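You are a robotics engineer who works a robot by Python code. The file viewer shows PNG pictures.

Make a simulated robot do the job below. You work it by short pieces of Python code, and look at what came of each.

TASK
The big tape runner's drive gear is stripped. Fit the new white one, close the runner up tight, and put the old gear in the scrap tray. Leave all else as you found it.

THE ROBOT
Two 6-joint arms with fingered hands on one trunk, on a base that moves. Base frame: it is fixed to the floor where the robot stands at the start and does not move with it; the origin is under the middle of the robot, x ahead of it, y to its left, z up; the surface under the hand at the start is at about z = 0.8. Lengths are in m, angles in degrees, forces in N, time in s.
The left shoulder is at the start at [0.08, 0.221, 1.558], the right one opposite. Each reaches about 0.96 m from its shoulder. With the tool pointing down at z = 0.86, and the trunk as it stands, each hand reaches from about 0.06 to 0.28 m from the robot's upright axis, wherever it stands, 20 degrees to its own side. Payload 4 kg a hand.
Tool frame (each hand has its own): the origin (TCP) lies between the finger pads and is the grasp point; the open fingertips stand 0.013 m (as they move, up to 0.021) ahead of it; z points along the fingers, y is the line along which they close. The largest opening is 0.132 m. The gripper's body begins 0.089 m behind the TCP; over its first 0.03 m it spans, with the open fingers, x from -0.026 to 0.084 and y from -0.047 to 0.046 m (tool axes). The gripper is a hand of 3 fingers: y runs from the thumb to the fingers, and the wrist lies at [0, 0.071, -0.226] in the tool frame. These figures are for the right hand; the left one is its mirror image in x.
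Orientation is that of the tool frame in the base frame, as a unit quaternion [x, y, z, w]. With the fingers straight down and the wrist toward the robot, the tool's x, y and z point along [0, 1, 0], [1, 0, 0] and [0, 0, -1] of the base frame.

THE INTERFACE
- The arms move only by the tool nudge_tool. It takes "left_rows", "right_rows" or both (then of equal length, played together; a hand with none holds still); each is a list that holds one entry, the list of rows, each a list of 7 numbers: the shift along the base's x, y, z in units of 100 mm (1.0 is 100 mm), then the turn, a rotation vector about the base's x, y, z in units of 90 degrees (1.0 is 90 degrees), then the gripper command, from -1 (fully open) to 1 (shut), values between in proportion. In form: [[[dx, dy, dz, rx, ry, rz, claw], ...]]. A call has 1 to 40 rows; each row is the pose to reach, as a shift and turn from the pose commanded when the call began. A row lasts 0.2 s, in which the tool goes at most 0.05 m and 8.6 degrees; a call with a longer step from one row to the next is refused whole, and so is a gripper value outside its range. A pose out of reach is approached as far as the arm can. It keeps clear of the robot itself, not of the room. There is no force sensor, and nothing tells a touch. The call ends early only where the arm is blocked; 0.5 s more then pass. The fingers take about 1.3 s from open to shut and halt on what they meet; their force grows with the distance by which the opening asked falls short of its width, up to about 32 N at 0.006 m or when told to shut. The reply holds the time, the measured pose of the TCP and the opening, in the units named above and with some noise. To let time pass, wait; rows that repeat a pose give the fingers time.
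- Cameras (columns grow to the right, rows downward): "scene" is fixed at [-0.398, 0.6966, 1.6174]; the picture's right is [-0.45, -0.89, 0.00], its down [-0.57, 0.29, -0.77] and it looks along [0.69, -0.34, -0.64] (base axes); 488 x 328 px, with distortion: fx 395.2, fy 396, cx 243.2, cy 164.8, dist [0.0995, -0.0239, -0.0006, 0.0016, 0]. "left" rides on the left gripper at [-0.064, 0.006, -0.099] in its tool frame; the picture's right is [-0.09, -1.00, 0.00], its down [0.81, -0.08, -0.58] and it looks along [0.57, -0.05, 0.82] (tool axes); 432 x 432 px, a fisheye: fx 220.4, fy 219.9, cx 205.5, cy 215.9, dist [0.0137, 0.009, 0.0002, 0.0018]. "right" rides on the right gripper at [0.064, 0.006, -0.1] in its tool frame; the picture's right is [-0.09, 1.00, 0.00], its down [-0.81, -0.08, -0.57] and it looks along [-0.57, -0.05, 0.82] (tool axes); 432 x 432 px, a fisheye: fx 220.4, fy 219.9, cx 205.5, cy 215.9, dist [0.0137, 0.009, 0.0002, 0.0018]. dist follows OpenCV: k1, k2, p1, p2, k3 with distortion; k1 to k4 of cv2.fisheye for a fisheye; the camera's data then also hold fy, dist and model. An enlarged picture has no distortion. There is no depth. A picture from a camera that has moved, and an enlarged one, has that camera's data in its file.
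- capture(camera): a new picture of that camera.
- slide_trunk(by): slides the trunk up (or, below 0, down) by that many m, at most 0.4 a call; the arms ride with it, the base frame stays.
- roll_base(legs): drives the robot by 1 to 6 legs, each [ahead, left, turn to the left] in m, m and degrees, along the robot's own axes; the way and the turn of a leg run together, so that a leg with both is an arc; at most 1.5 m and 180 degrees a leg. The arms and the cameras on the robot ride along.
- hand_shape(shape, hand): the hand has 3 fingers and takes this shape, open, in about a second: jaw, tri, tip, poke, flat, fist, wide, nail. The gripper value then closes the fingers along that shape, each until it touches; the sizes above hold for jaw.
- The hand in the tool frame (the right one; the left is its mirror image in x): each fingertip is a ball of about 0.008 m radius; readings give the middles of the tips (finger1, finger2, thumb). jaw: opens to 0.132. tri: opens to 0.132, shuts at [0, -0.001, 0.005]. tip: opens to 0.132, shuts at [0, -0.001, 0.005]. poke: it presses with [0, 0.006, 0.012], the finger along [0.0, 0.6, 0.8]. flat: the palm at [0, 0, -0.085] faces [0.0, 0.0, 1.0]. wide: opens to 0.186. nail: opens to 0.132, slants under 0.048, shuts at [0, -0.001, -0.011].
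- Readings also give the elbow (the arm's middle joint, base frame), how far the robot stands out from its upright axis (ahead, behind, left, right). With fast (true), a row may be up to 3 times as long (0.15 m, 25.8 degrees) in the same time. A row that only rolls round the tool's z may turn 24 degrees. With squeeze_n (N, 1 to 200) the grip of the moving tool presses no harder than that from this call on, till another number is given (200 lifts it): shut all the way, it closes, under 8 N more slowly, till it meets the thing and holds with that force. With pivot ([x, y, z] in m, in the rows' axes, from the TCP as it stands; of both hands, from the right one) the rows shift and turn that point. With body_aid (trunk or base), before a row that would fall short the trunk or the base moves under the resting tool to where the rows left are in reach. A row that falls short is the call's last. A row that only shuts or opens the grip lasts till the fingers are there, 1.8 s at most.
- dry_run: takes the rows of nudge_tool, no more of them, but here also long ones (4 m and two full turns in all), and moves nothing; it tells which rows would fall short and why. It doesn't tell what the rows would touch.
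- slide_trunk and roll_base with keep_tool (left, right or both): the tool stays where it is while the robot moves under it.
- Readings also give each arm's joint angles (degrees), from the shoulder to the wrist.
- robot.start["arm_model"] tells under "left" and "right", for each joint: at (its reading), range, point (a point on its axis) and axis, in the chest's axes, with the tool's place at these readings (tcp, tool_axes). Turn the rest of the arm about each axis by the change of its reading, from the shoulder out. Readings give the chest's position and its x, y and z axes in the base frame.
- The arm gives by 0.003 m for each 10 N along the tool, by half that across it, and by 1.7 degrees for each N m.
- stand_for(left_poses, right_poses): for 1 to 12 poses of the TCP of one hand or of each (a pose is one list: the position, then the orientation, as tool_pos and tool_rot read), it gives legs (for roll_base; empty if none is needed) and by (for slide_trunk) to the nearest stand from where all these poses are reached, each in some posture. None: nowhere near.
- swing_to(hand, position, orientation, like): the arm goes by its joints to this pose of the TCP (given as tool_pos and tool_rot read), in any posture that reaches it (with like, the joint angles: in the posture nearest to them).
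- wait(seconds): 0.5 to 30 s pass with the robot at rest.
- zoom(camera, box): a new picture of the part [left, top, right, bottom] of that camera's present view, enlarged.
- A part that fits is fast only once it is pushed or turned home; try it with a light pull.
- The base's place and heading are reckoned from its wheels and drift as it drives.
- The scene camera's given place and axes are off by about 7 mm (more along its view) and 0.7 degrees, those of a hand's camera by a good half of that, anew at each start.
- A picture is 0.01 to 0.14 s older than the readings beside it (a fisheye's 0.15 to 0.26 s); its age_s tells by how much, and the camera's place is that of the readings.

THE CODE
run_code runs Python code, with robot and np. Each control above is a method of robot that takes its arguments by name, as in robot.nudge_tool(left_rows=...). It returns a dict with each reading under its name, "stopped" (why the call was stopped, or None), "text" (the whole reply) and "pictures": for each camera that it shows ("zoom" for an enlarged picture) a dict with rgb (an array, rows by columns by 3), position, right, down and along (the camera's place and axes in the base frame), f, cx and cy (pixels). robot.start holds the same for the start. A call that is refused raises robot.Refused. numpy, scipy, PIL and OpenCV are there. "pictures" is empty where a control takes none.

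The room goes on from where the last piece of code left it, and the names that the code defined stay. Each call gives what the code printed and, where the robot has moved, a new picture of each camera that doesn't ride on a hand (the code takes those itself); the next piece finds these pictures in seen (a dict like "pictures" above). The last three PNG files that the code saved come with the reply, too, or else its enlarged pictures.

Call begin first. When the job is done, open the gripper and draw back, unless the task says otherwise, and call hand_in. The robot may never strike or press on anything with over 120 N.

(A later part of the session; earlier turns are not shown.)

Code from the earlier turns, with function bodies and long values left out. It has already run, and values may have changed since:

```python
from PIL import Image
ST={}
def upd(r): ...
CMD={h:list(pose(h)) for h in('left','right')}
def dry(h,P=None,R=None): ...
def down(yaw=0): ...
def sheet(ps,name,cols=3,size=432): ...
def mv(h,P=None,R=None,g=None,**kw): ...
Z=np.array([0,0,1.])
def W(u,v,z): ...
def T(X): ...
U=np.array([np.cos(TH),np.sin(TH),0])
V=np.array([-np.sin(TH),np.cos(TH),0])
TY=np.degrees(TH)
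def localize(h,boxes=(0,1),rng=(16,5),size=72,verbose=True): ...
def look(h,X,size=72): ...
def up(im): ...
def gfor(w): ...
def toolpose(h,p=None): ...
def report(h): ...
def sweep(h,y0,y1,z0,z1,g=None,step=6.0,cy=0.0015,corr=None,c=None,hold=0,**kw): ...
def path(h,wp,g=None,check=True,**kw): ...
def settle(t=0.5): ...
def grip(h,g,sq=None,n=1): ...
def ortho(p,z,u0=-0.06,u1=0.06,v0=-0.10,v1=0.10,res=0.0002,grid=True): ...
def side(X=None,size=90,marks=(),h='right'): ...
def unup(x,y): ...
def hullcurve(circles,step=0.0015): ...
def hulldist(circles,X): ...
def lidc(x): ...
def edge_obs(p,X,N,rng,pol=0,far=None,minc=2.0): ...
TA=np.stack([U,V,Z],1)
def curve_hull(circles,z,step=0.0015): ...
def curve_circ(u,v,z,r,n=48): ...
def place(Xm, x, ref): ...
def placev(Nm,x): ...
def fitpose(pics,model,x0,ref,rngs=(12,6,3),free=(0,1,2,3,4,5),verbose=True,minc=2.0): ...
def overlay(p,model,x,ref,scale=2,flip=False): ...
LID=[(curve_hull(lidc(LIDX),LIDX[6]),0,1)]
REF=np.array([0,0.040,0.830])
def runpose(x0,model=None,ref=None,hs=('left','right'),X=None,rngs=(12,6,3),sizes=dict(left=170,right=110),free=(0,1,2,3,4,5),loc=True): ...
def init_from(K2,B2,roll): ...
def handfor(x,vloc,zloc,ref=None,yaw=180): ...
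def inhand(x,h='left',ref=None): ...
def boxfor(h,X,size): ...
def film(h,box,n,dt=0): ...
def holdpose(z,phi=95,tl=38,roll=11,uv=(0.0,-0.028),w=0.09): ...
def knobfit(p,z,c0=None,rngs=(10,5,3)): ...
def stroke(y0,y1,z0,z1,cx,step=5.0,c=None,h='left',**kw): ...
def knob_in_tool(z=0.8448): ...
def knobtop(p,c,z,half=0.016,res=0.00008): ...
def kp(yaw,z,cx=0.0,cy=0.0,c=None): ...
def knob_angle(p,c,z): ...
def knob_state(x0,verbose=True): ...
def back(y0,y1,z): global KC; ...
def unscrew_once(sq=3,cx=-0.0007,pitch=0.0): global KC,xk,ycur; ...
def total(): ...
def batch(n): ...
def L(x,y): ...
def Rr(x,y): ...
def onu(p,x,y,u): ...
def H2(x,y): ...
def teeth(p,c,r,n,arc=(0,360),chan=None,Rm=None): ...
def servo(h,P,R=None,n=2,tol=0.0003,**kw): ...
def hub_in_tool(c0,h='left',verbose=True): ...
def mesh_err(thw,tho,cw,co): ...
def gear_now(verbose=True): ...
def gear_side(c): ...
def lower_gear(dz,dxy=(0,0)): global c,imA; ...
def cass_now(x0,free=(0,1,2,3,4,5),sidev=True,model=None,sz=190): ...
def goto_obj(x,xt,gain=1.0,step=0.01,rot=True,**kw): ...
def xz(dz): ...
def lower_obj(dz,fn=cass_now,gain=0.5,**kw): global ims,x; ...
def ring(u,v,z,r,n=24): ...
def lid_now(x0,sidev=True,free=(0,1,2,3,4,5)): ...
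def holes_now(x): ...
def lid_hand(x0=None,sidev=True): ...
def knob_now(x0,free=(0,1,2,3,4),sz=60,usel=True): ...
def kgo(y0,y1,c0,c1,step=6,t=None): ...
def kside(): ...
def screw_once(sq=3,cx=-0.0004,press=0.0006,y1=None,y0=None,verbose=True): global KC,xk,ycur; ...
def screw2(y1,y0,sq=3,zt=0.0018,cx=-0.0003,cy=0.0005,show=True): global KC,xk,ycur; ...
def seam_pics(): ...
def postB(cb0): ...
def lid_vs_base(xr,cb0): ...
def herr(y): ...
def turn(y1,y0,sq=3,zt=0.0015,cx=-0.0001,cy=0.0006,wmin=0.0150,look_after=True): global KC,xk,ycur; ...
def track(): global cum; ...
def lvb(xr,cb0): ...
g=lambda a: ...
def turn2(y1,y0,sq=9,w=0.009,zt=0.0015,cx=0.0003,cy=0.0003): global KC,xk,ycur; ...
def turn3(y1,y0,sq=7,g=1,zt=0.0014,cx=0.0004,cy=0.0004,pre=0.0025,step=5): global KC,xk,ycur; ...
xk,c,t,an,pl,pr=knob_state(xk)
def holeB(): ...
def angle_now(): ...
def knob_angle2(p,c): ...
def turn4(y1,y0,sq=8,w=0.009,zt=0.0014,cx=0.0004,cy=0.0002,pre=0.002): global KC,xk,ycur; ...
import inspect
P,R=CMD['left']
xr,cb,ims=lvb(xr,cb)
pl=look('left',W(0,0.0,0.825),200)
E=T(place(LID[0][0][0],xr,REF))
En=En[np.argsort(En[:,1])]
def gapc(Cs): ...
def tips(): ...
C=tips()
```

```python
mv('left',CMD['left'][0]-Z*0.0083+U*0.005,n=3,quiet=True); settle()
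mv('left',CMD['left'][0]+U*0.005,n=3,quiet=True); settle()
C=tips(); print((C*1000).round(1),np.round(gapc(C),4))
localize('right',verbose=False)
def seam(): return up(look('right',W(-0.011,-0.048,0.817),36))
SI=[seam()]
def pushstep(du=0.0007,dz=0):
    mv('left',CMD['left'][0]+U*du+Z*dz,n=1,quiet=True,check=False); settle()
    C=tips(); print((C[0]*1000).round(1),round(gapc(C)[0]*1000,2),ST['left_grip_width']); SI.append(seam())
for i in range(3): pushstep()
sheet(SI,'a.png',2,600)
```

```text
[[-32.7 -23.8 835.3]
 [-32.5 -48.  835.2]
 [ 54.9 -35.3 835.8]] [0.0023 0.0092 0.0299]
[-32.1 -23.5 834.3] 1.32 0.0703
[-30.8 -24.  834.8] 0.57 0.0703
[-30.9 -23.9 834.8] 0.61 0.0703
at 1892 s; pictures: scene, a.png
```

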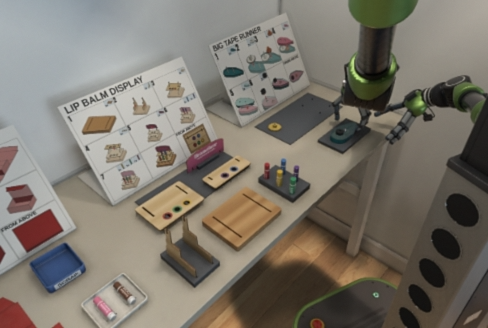

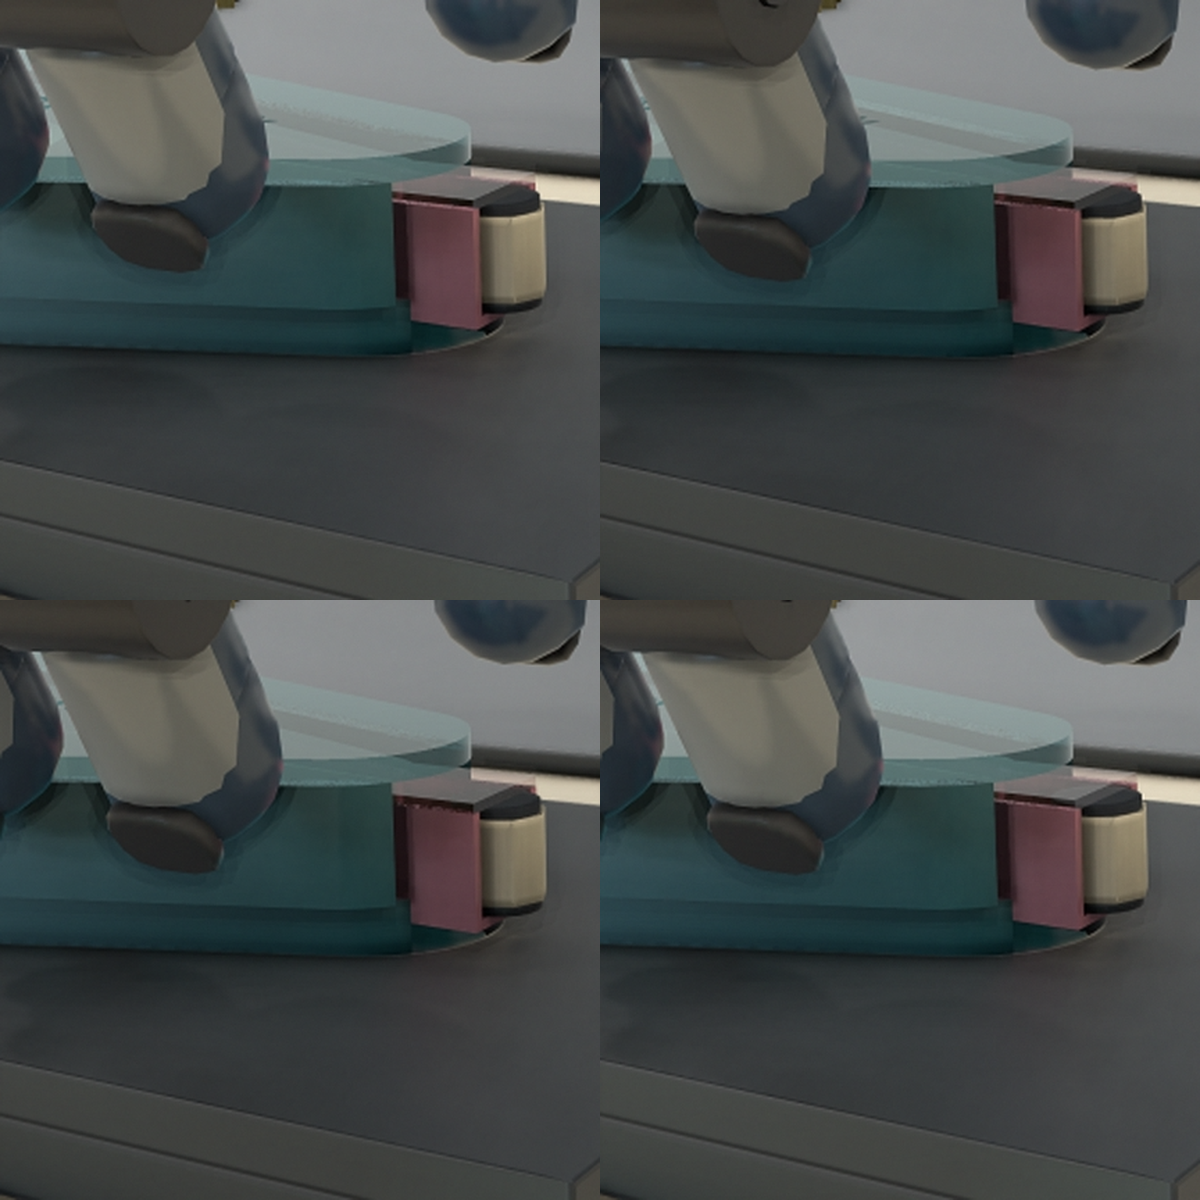

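```python
SI=[]
for i in range(4): pushstep(0.0007,-0.0001)
sheet(SI,'a.png',2,600)
```

```text
[-30.3 -24.1 834.4] -0.05 0.0703
[-29.1 -24.2 835. ] -0.51 0.0703
[-29.2 -24.1 835. ] -0.5 0.0703
[-27.9 -23.9 834.4] -1.85 0.0703
at 1896 s; pictures: scene, a.png
```

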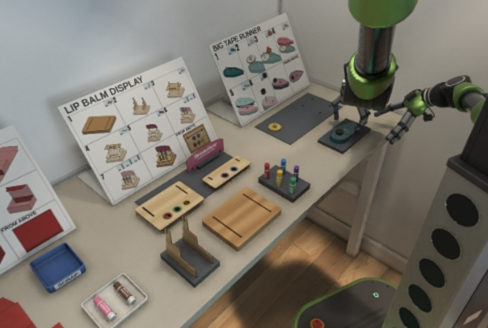

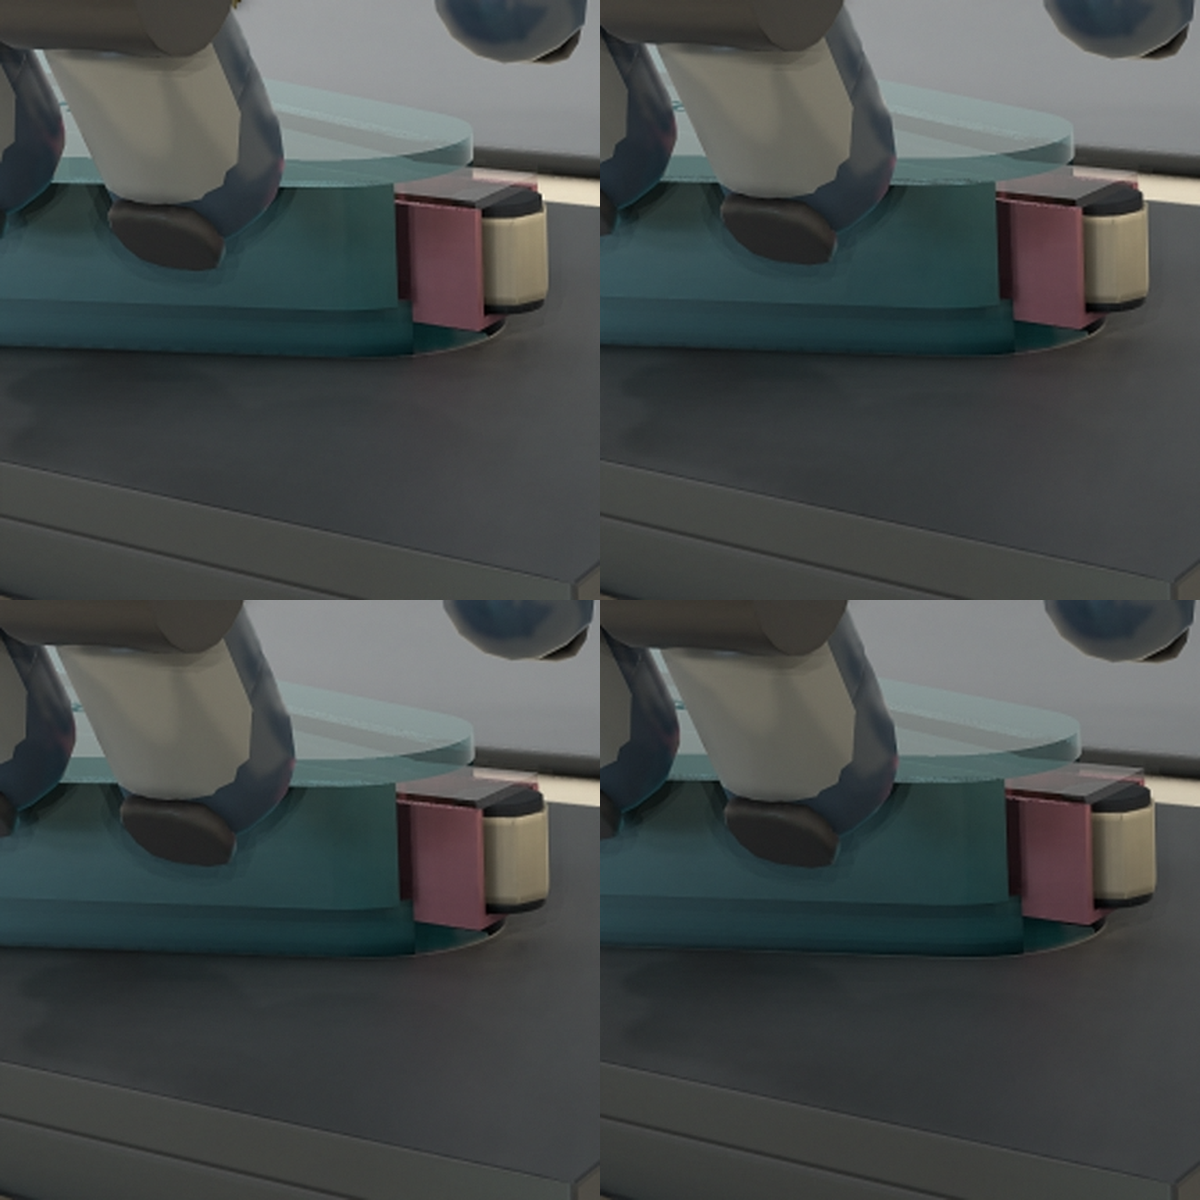

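```python
SI=SI[-1:]
for i in range(3): pushstep(0.0006,-0.0001)
sheet(SI,'a.png',2,600)
```

```text
[-27.3 -23.4 834.8] -2.03 0.0703
[-27.3 -23.5 834.7] -2.05 0.0703
[-26.8 -24.1 834.1] -2.74 0.0704
at 1898 s; pictures: scene, a.png
```

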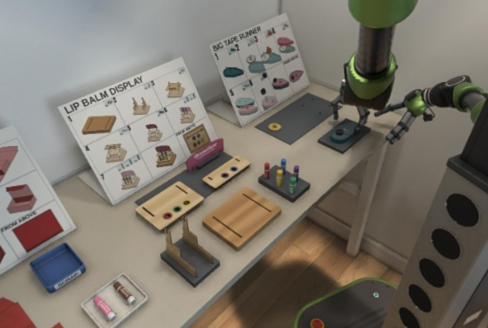

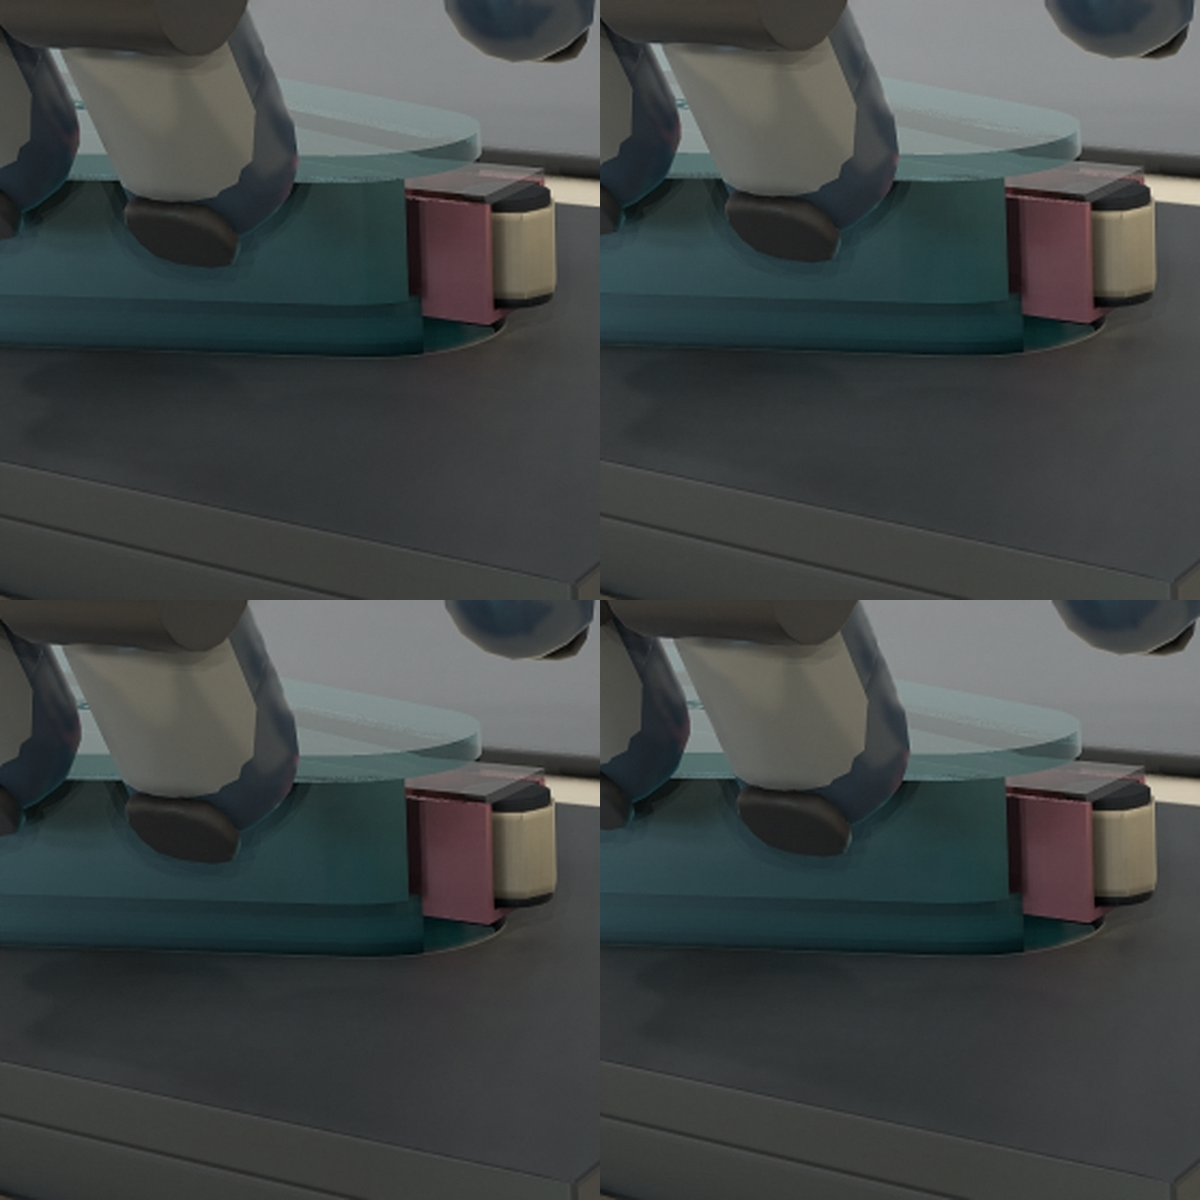

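```python
SI=SI[-1:]
for i in range(3): pushstep(0.0006,-0.0002)
sheet(SI,'a.png',2,600)
```

```text
[-26.6 -23.8 833.8] -3.13 0.0704
[-25.4 -23.9 834.7] -2.95 0.0697
[-24.2 -23.1 834.9] -3.09 0.0704
at 1901 s; pictures: scene, a.png
```

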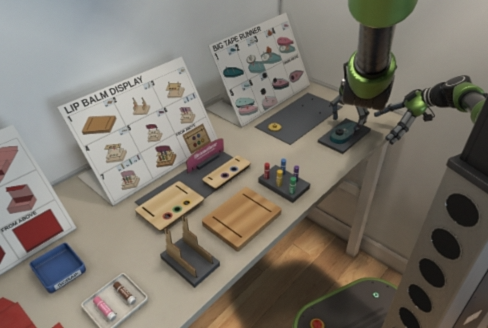

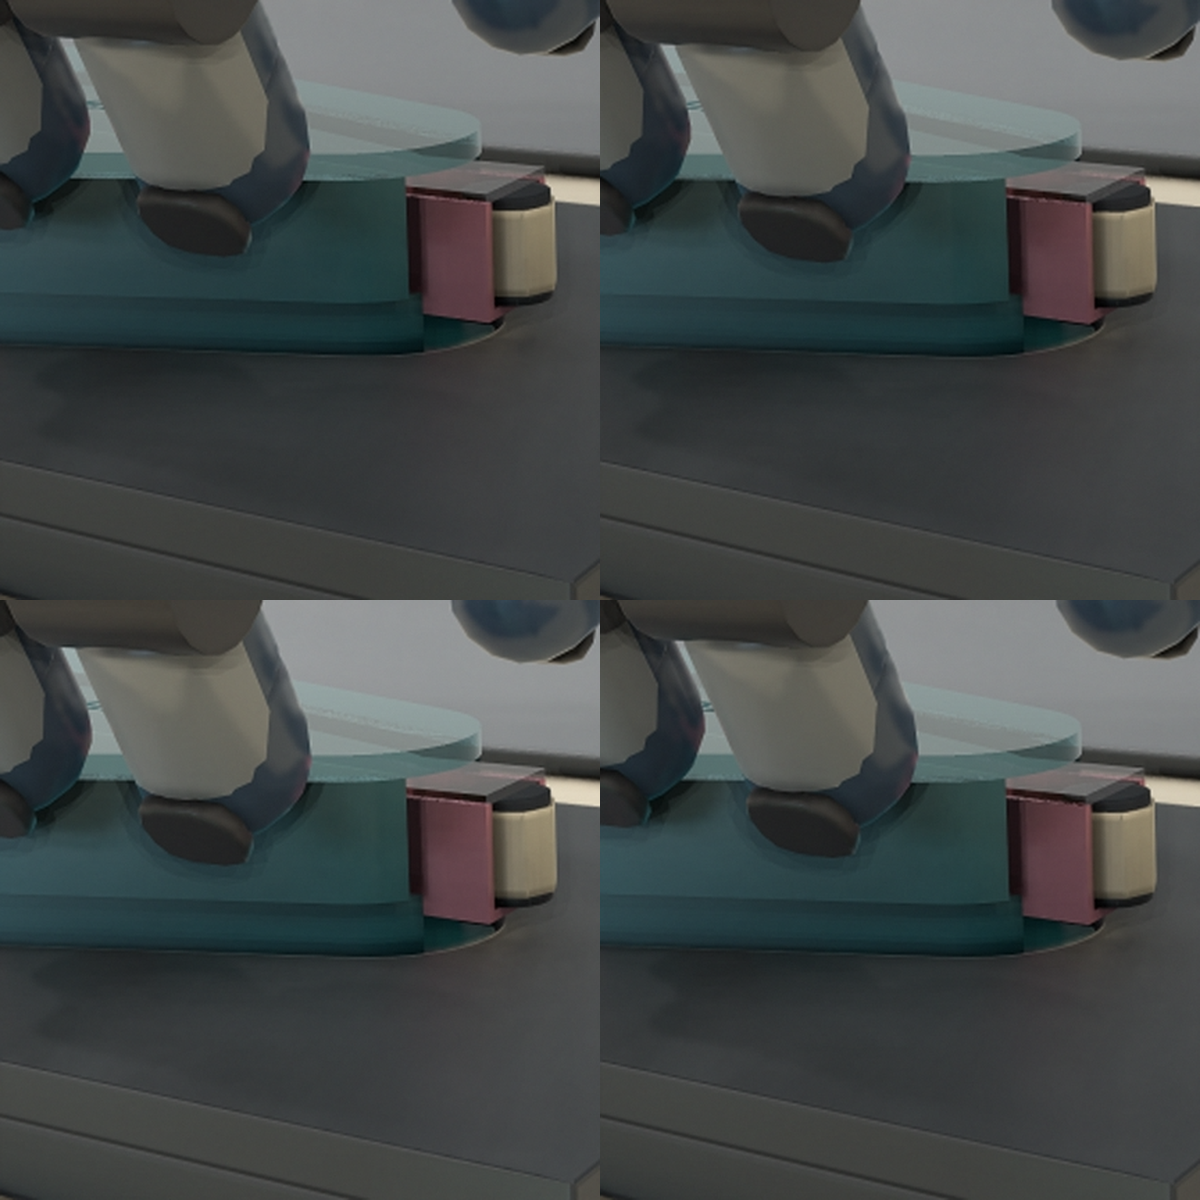

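```python
mv('left',CMD['left'][0]-U*0.004+Z*0.003,n=3,quiet=True,check=False)
mv('left',CMD['left'][0]-U*0.008,n=3,quiet=True,check=False); settle()
SI=[seam()]
Rp=down(TY+180+19); nrm=Rp.apply([0,-1,0]); print('push dir',nrm@TA)
mid=W(-0.0195,-0.033,0.8326)           # lid edge between the two fingertips
Pt=mid-nrm*(0.008+0.004)-Rp.apply([0,0.043,0.005])
mv('left',Pt+Z*0.006-Z*0.002,Rp,quiet=True); settle()
mv('left',Pt-Z*0.002,Rp,n=2,quiet=True); servo('left',Pt,n=1)
C=tips(); print((C*1000).round(1),np.round(gapc(C),4))
SI+=[seam(),up(look('left',W(-0.01,-0.03,0.83),200)),up(look('right',W(-0.015,-0.03,0.825),100))]
sheet(SI,'a.png',2,600)
```

```text
push dir [0.9455 0.3256 0.    ]
servo left-over uvz [-0.36  0.23  0.1 ]
[[-35.1 -24.5 832.9]
 [-27.3 -48.1 832.5]
 [ 51.4  -8.  833. ]] [0.0037 0.0037 0.0171]
at 1908 s; pictures: scene, a.png
```

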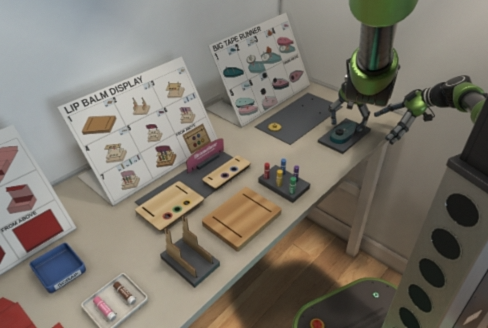

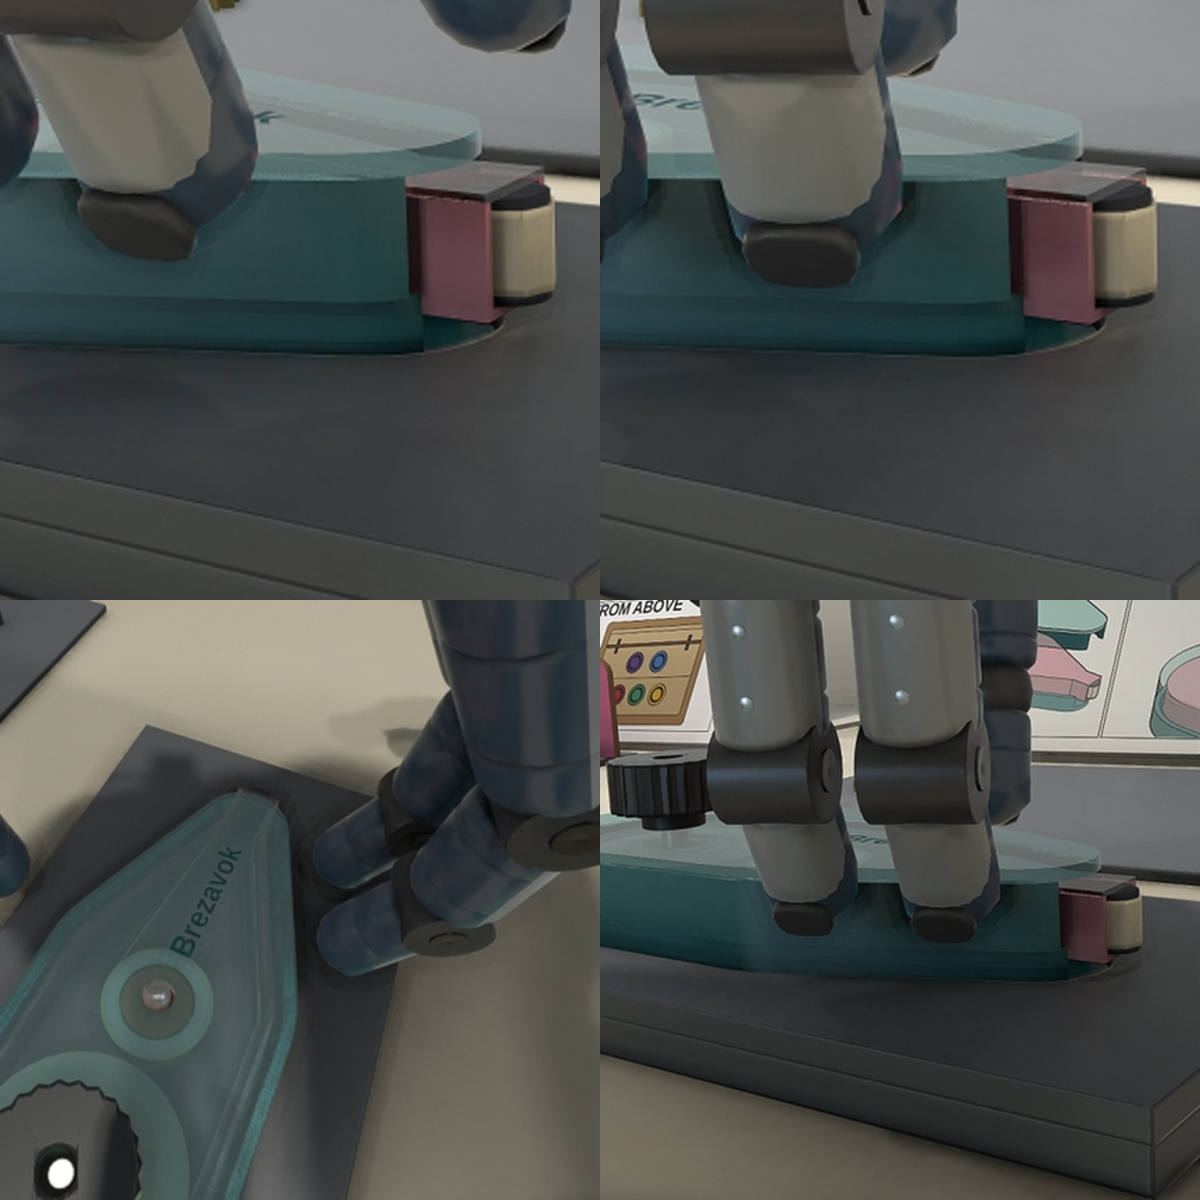

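```python
def pushstep(d=0.0007,dz=0):
    mv('left',CMD['left'][0]+nrm*d+Z*dz,n=1 if d<0.002 else 3,quiet=True,check=False); settle()
    C=tips(); print((C[:2]*1000).round(1).tolist(),np.round(np.array(gapc(C)[:2])*1000,2),ST['left_grip_width']); SI.append(seam())
SI=[]
pushstep(0.0045)
for i in range(3): pushstep(0.0008,-0.0001)
sheet(SI,'a.png',2,600)
```

```text
[[-31.2, -23.3, 832.5], [-23.4, -46.9, 832.2]] [-0.28 -0.32] 0.0701
[[-30.3, -22.6, 832.4], [-22.5, -46.1, 832.0]] [-1.31 -1.32] 0.0701
[[-28.8, -23.0, 832.4], [-21.0, -46.6, 832.0]] [-2.51 -2.57] 0.0701
[[-28.5, -23.9, 832.7], [-20.6, -46.4, 832.2]] [-2.38 -2.86] 0.0702
at 1912 s; pictures: scene, a.png
```

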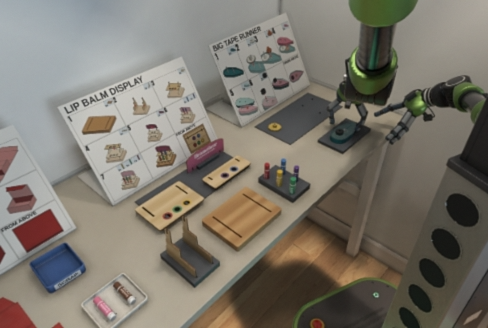

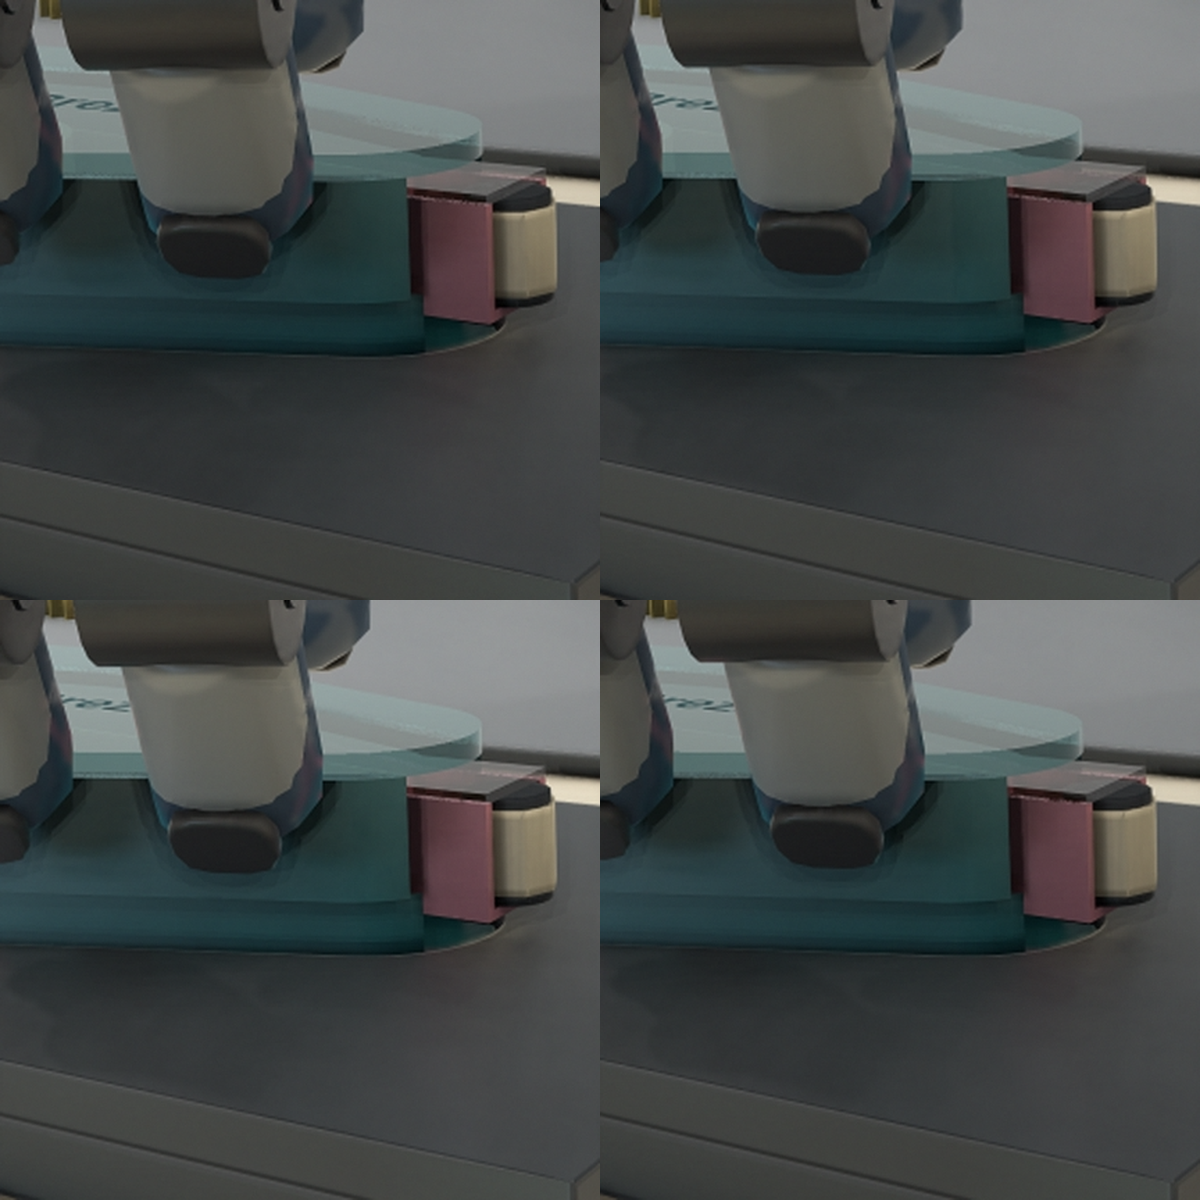

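```python
SI=SI[-1:]
for i in range(3): pushstep(0.0007,-0.0002)
sheet(SI,'a.png',2,600)
```

```text
[[-28.1, -23.4, 831.7], [-20.6, -45.7, 831.1]] [-3.27 -3.43] 0.0702
[[-26.6, -22.5, 832.3], [-20.2, -45.5, 831.3]] [-4.46 -3.79] 0.0695
[[-27.0, -23.6, 831.1], [-19.9, -46.1, 830.3]] [-4.35 -4.12] 0.0702
at 1915 s; pictures: scene, a.png
```

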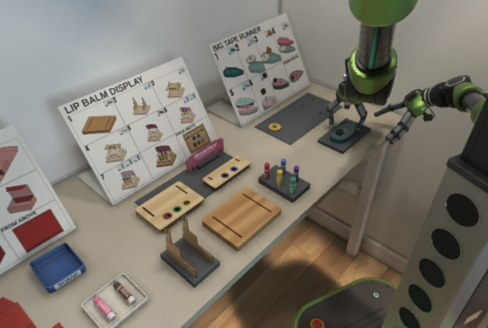

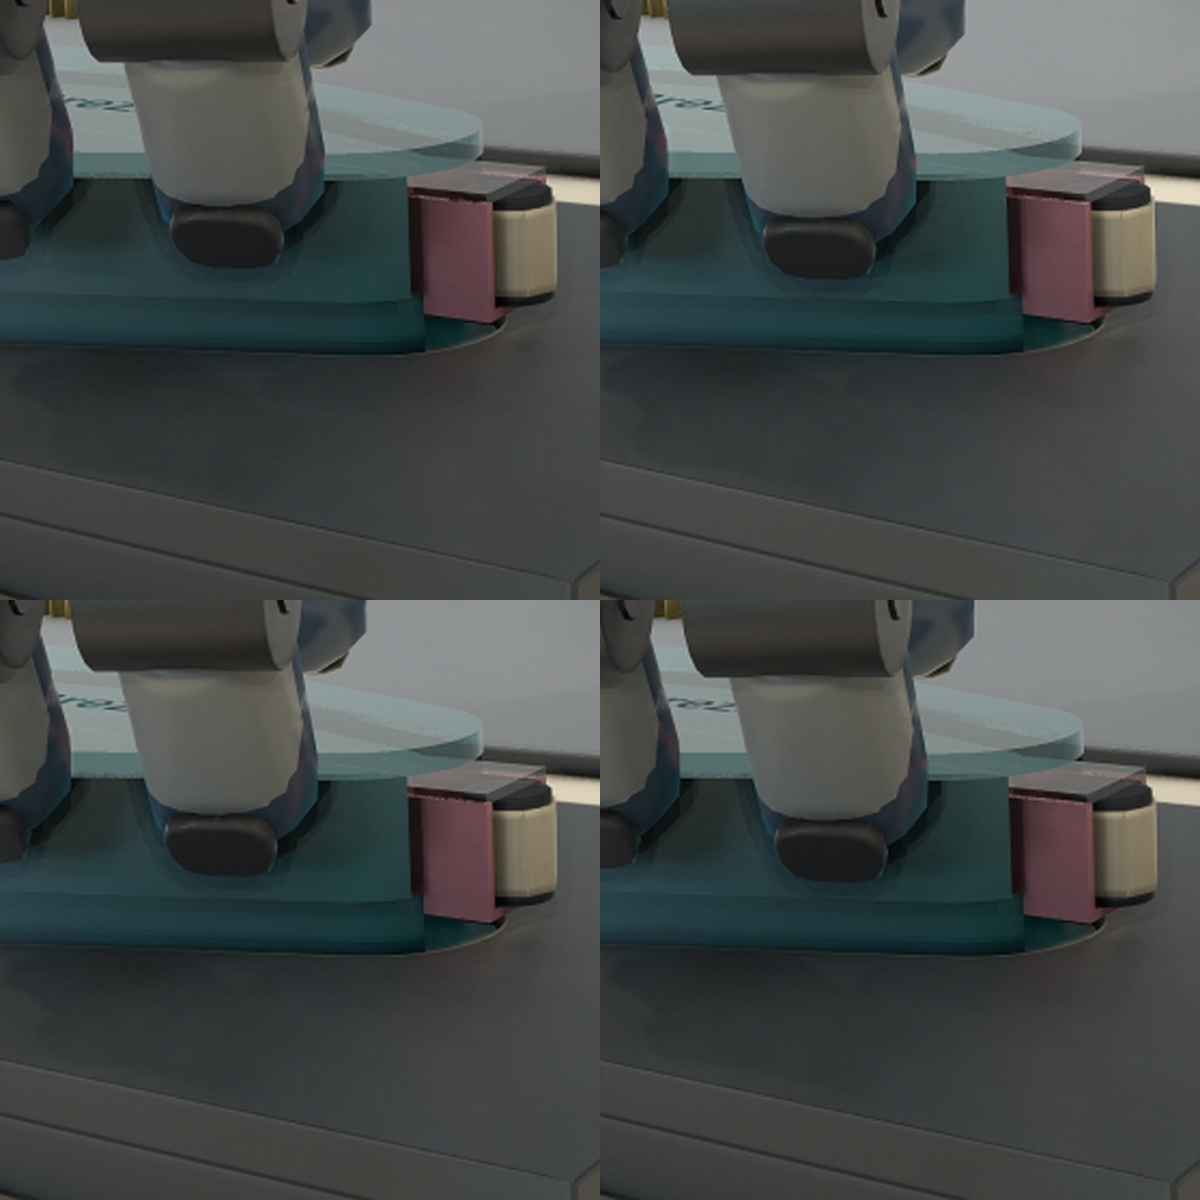

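```python
def stepm(im):
    a=np.asarray(Image.fromarray(np.asarray(im['rgb'] if isinstance(im,dict) else im).astype(np.uint8)).resize((600,600),Image.LANCZOS)).astype(float)
    gch=a[...,1]-a[...,0]
    def edge(y0,y1):
        pr=gch[y0:y1,370:460].mean(0); d=-np.diff(pr); d=np.convolve(d,[1,2,1],'same'); k=np.argmax(d[2:-2])+2
        return 370+k+0.5*(d[k-1]-d[k+1])/(d[k-1]-2*d[k]+d[k+1])
    l,b=edge(265,288),edge(302,316); return round(l,1),round(b,1),round(b-l,1)
print([stepm(s) for s in SI])
SI=SI[-1:]
for i in range(2):
    upd(robot.wait(seconds=5)); SI.append(seam()); print(stepm(SI[-1]))
pushstep(0.0007,0); print(stepm(SI[-1]))
sheet(SI,'a.png',2,600)
```

```text
[(np.float64(409.6), np.float64(422.7), np.float64(13.1)), (np.float64(408.0), np.float64(421.2), np.float64(13.2)), (np.float64(409.6), np.float64(422.7), np.float64(13.0)), (np.float64(410.3), np.float64(422.6), np.float64(12.2))]
(np.float64(412.0), np.float64(422.4), np.float64(10.4))
(np.float64(412.2), np.float64(422.4), np.float64(10.2))
[[-26.9, -22.9, 830.5], [-19.4, -46.2, 830.1]] [-4.83 -4.5 ] 0.0702
(np.float64(412.0), np.float64(421.6), np.float64(9.6))
at 1926 s; pictures: scene, a.png
```

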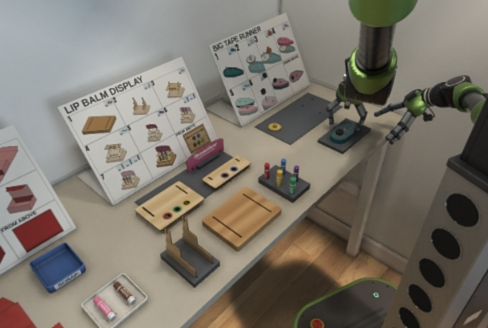

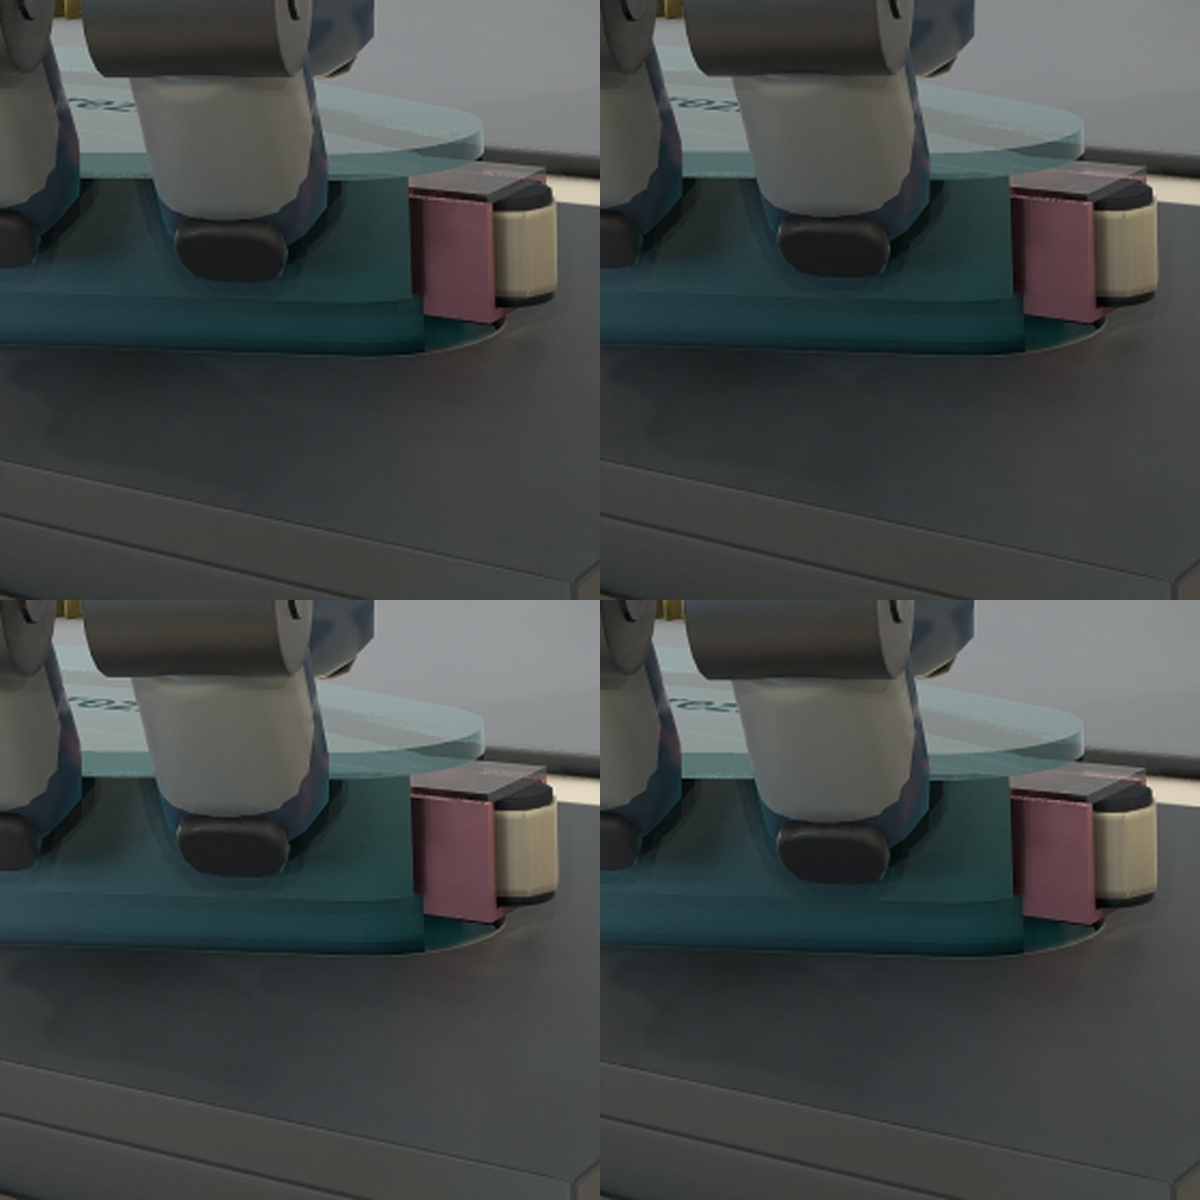

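```python
SI=SI[-1:]
for i in range(2):
    pushstep(0.0006,0); print(stepm(SI[-1])); upd(robot.wait(seconds=3)); SI[-1]=seam(); m=stepm(SI[-1]); print(m)
    if m[2]<2: break
sheet(SI+[up(look('right',W(-0.015,0.0,0.82),130))],'a.png',2,600)
```

```text
[[-26.6, -22.8, 830.7], [-18.1, -45.6, 832.0]] [-5.12 -5.21] 0.0702
(np.float64(413.0), np.float64(422.6), np.float64(9.7))
(np.float64(414.5), np.float64(422.1), np.float64(7.6))
[[-26.2, -24.5, 831.7], [-18.3, -46.5, 831.2]] [-4.58 -5.23] 0.0707
(np.float64(414.6), np.float64(421.3), np.float64(6.7))
(np.float64(418.6), np.float64(420.6), np.float64(2.0))
at 1934 s; pictures: scene, a.png
```

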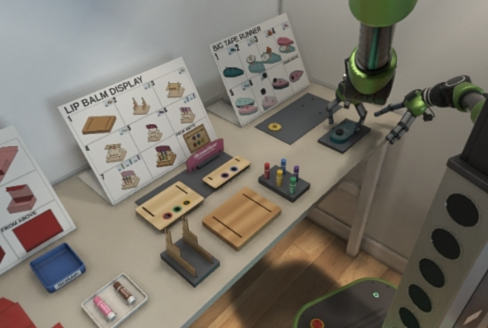

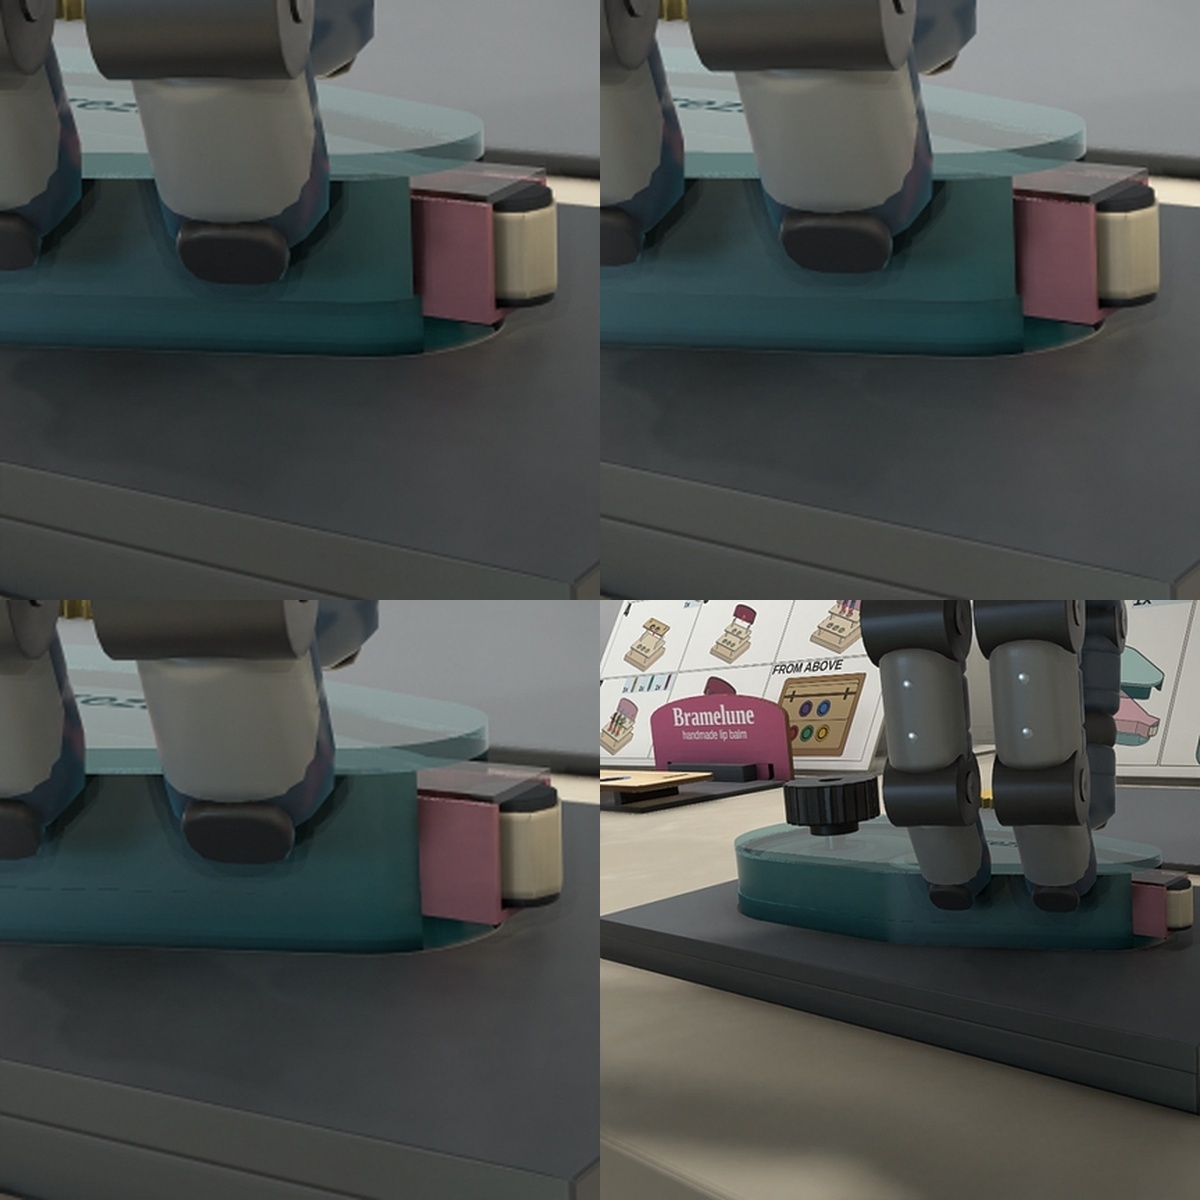

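```python
mv('left',CMD['left'][0]-nrm*0.004,n=6,quiet=True,check=False)
mv('left',CMD['left'][0]-nrm*0.007,n=4,quiet=True,check=False); settle()
mv('left',CMD['left'][0]+Z*0.035,quiet=True)
mv('left',W(0,0.02,0.868),down(TY+180),g=-0.5,quiet=True); settle(1)
xr,cb,ims=lvb(xr,cb); print(stepm(seam()))
xk,c,t,an,pl,pr=knob_state(xk)
pl=look('left',W(0,0.0,0.825),200)
sheet([up(pl)]+ims[1:]+seam_pics()[1:]+[up(look('right',W(-0.01,0.0,0.822),130))],'a.png',3,590)
```

```text
lid [0.79 0.47 0.01] yaw -2.53 | A [ 0.25 40.67] B [0.65 4.02] base yaw 0.63 | hole-post A [ 0.69 -0.31] B [-1.32 -0.02]
(np.float64(420.6), np.float64(422.4), np.float64(1.8))
knob uvz [ 0.3   0.44 -0.08] angle (30.0, 5.5039739129019285) in tool [-22.4    0.6   26.23]
at 1941 s; pictures: scene, a.png
```

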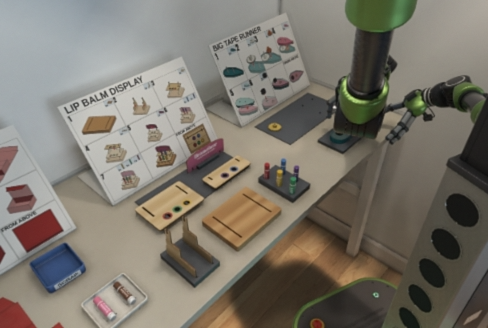

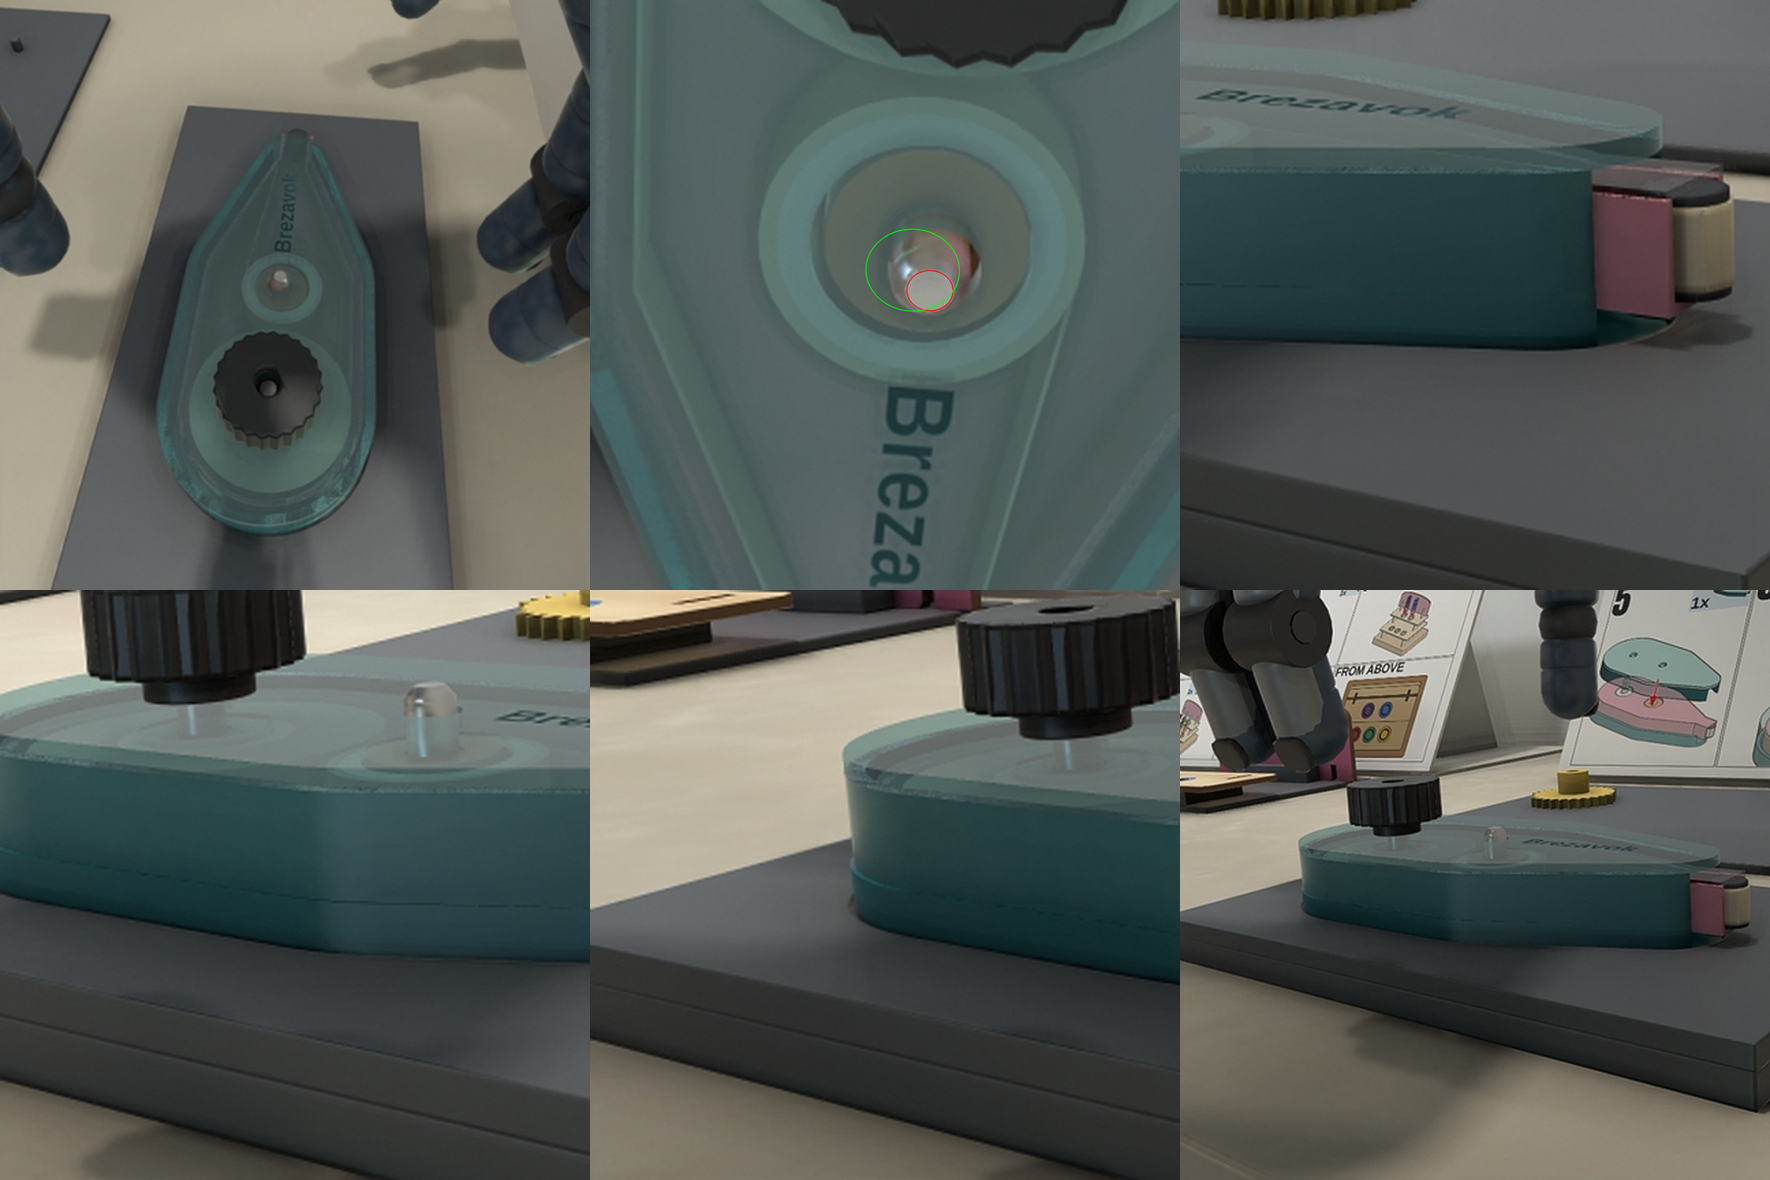

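```python
x0=xr.copy(); x0[5]=np.radians(0.4); x0[0]=0.0008
xr,cb,ims=lvb(x0,cb)
sheet(ims,'b.png',3,590)
print('start right', robot.start['right_tool_pos'], robot.start['right_tool_rot'], 'left', robot.start['left_tool_pos'], robot.start['left_tool_rot'])
P,R=CMD['right']
dry('right',P+Z*0.10-U*0.03+V*0.0)
```

```text
lid [ 0.7   0.91 -0.17] yaw 0.35 | A [ 0.31 40.61] B [0.65 4.01] base yaw 0.53 | hole-post A [0.55 0.2 ] B [0.43 0.4 ]
start right [0.6006, -0.2216, 0.9423] [0.707, 0.707, 0.0, -0.001] left [0.6742, 0.1061, 1.0655] [0.707, 0.707, -0.001, -0.001]
right hand would fall short: row 2, 3 (row 2: the arm would meet the robot's body; short by 0.038 m and 0.0 degrees; the last pose is in reach with the trunk moved by -0.15 m; with body_aid the robot looks for a place from which the rows are in reach)
right fingertips at the last pose, as now bent (base frame): [[0.298, -0.213, 0.938], [0.305, -0.198, 0.955], [0.436, -0.269, 0.947]]
at 1941 s; pictures: scene, b.png
```

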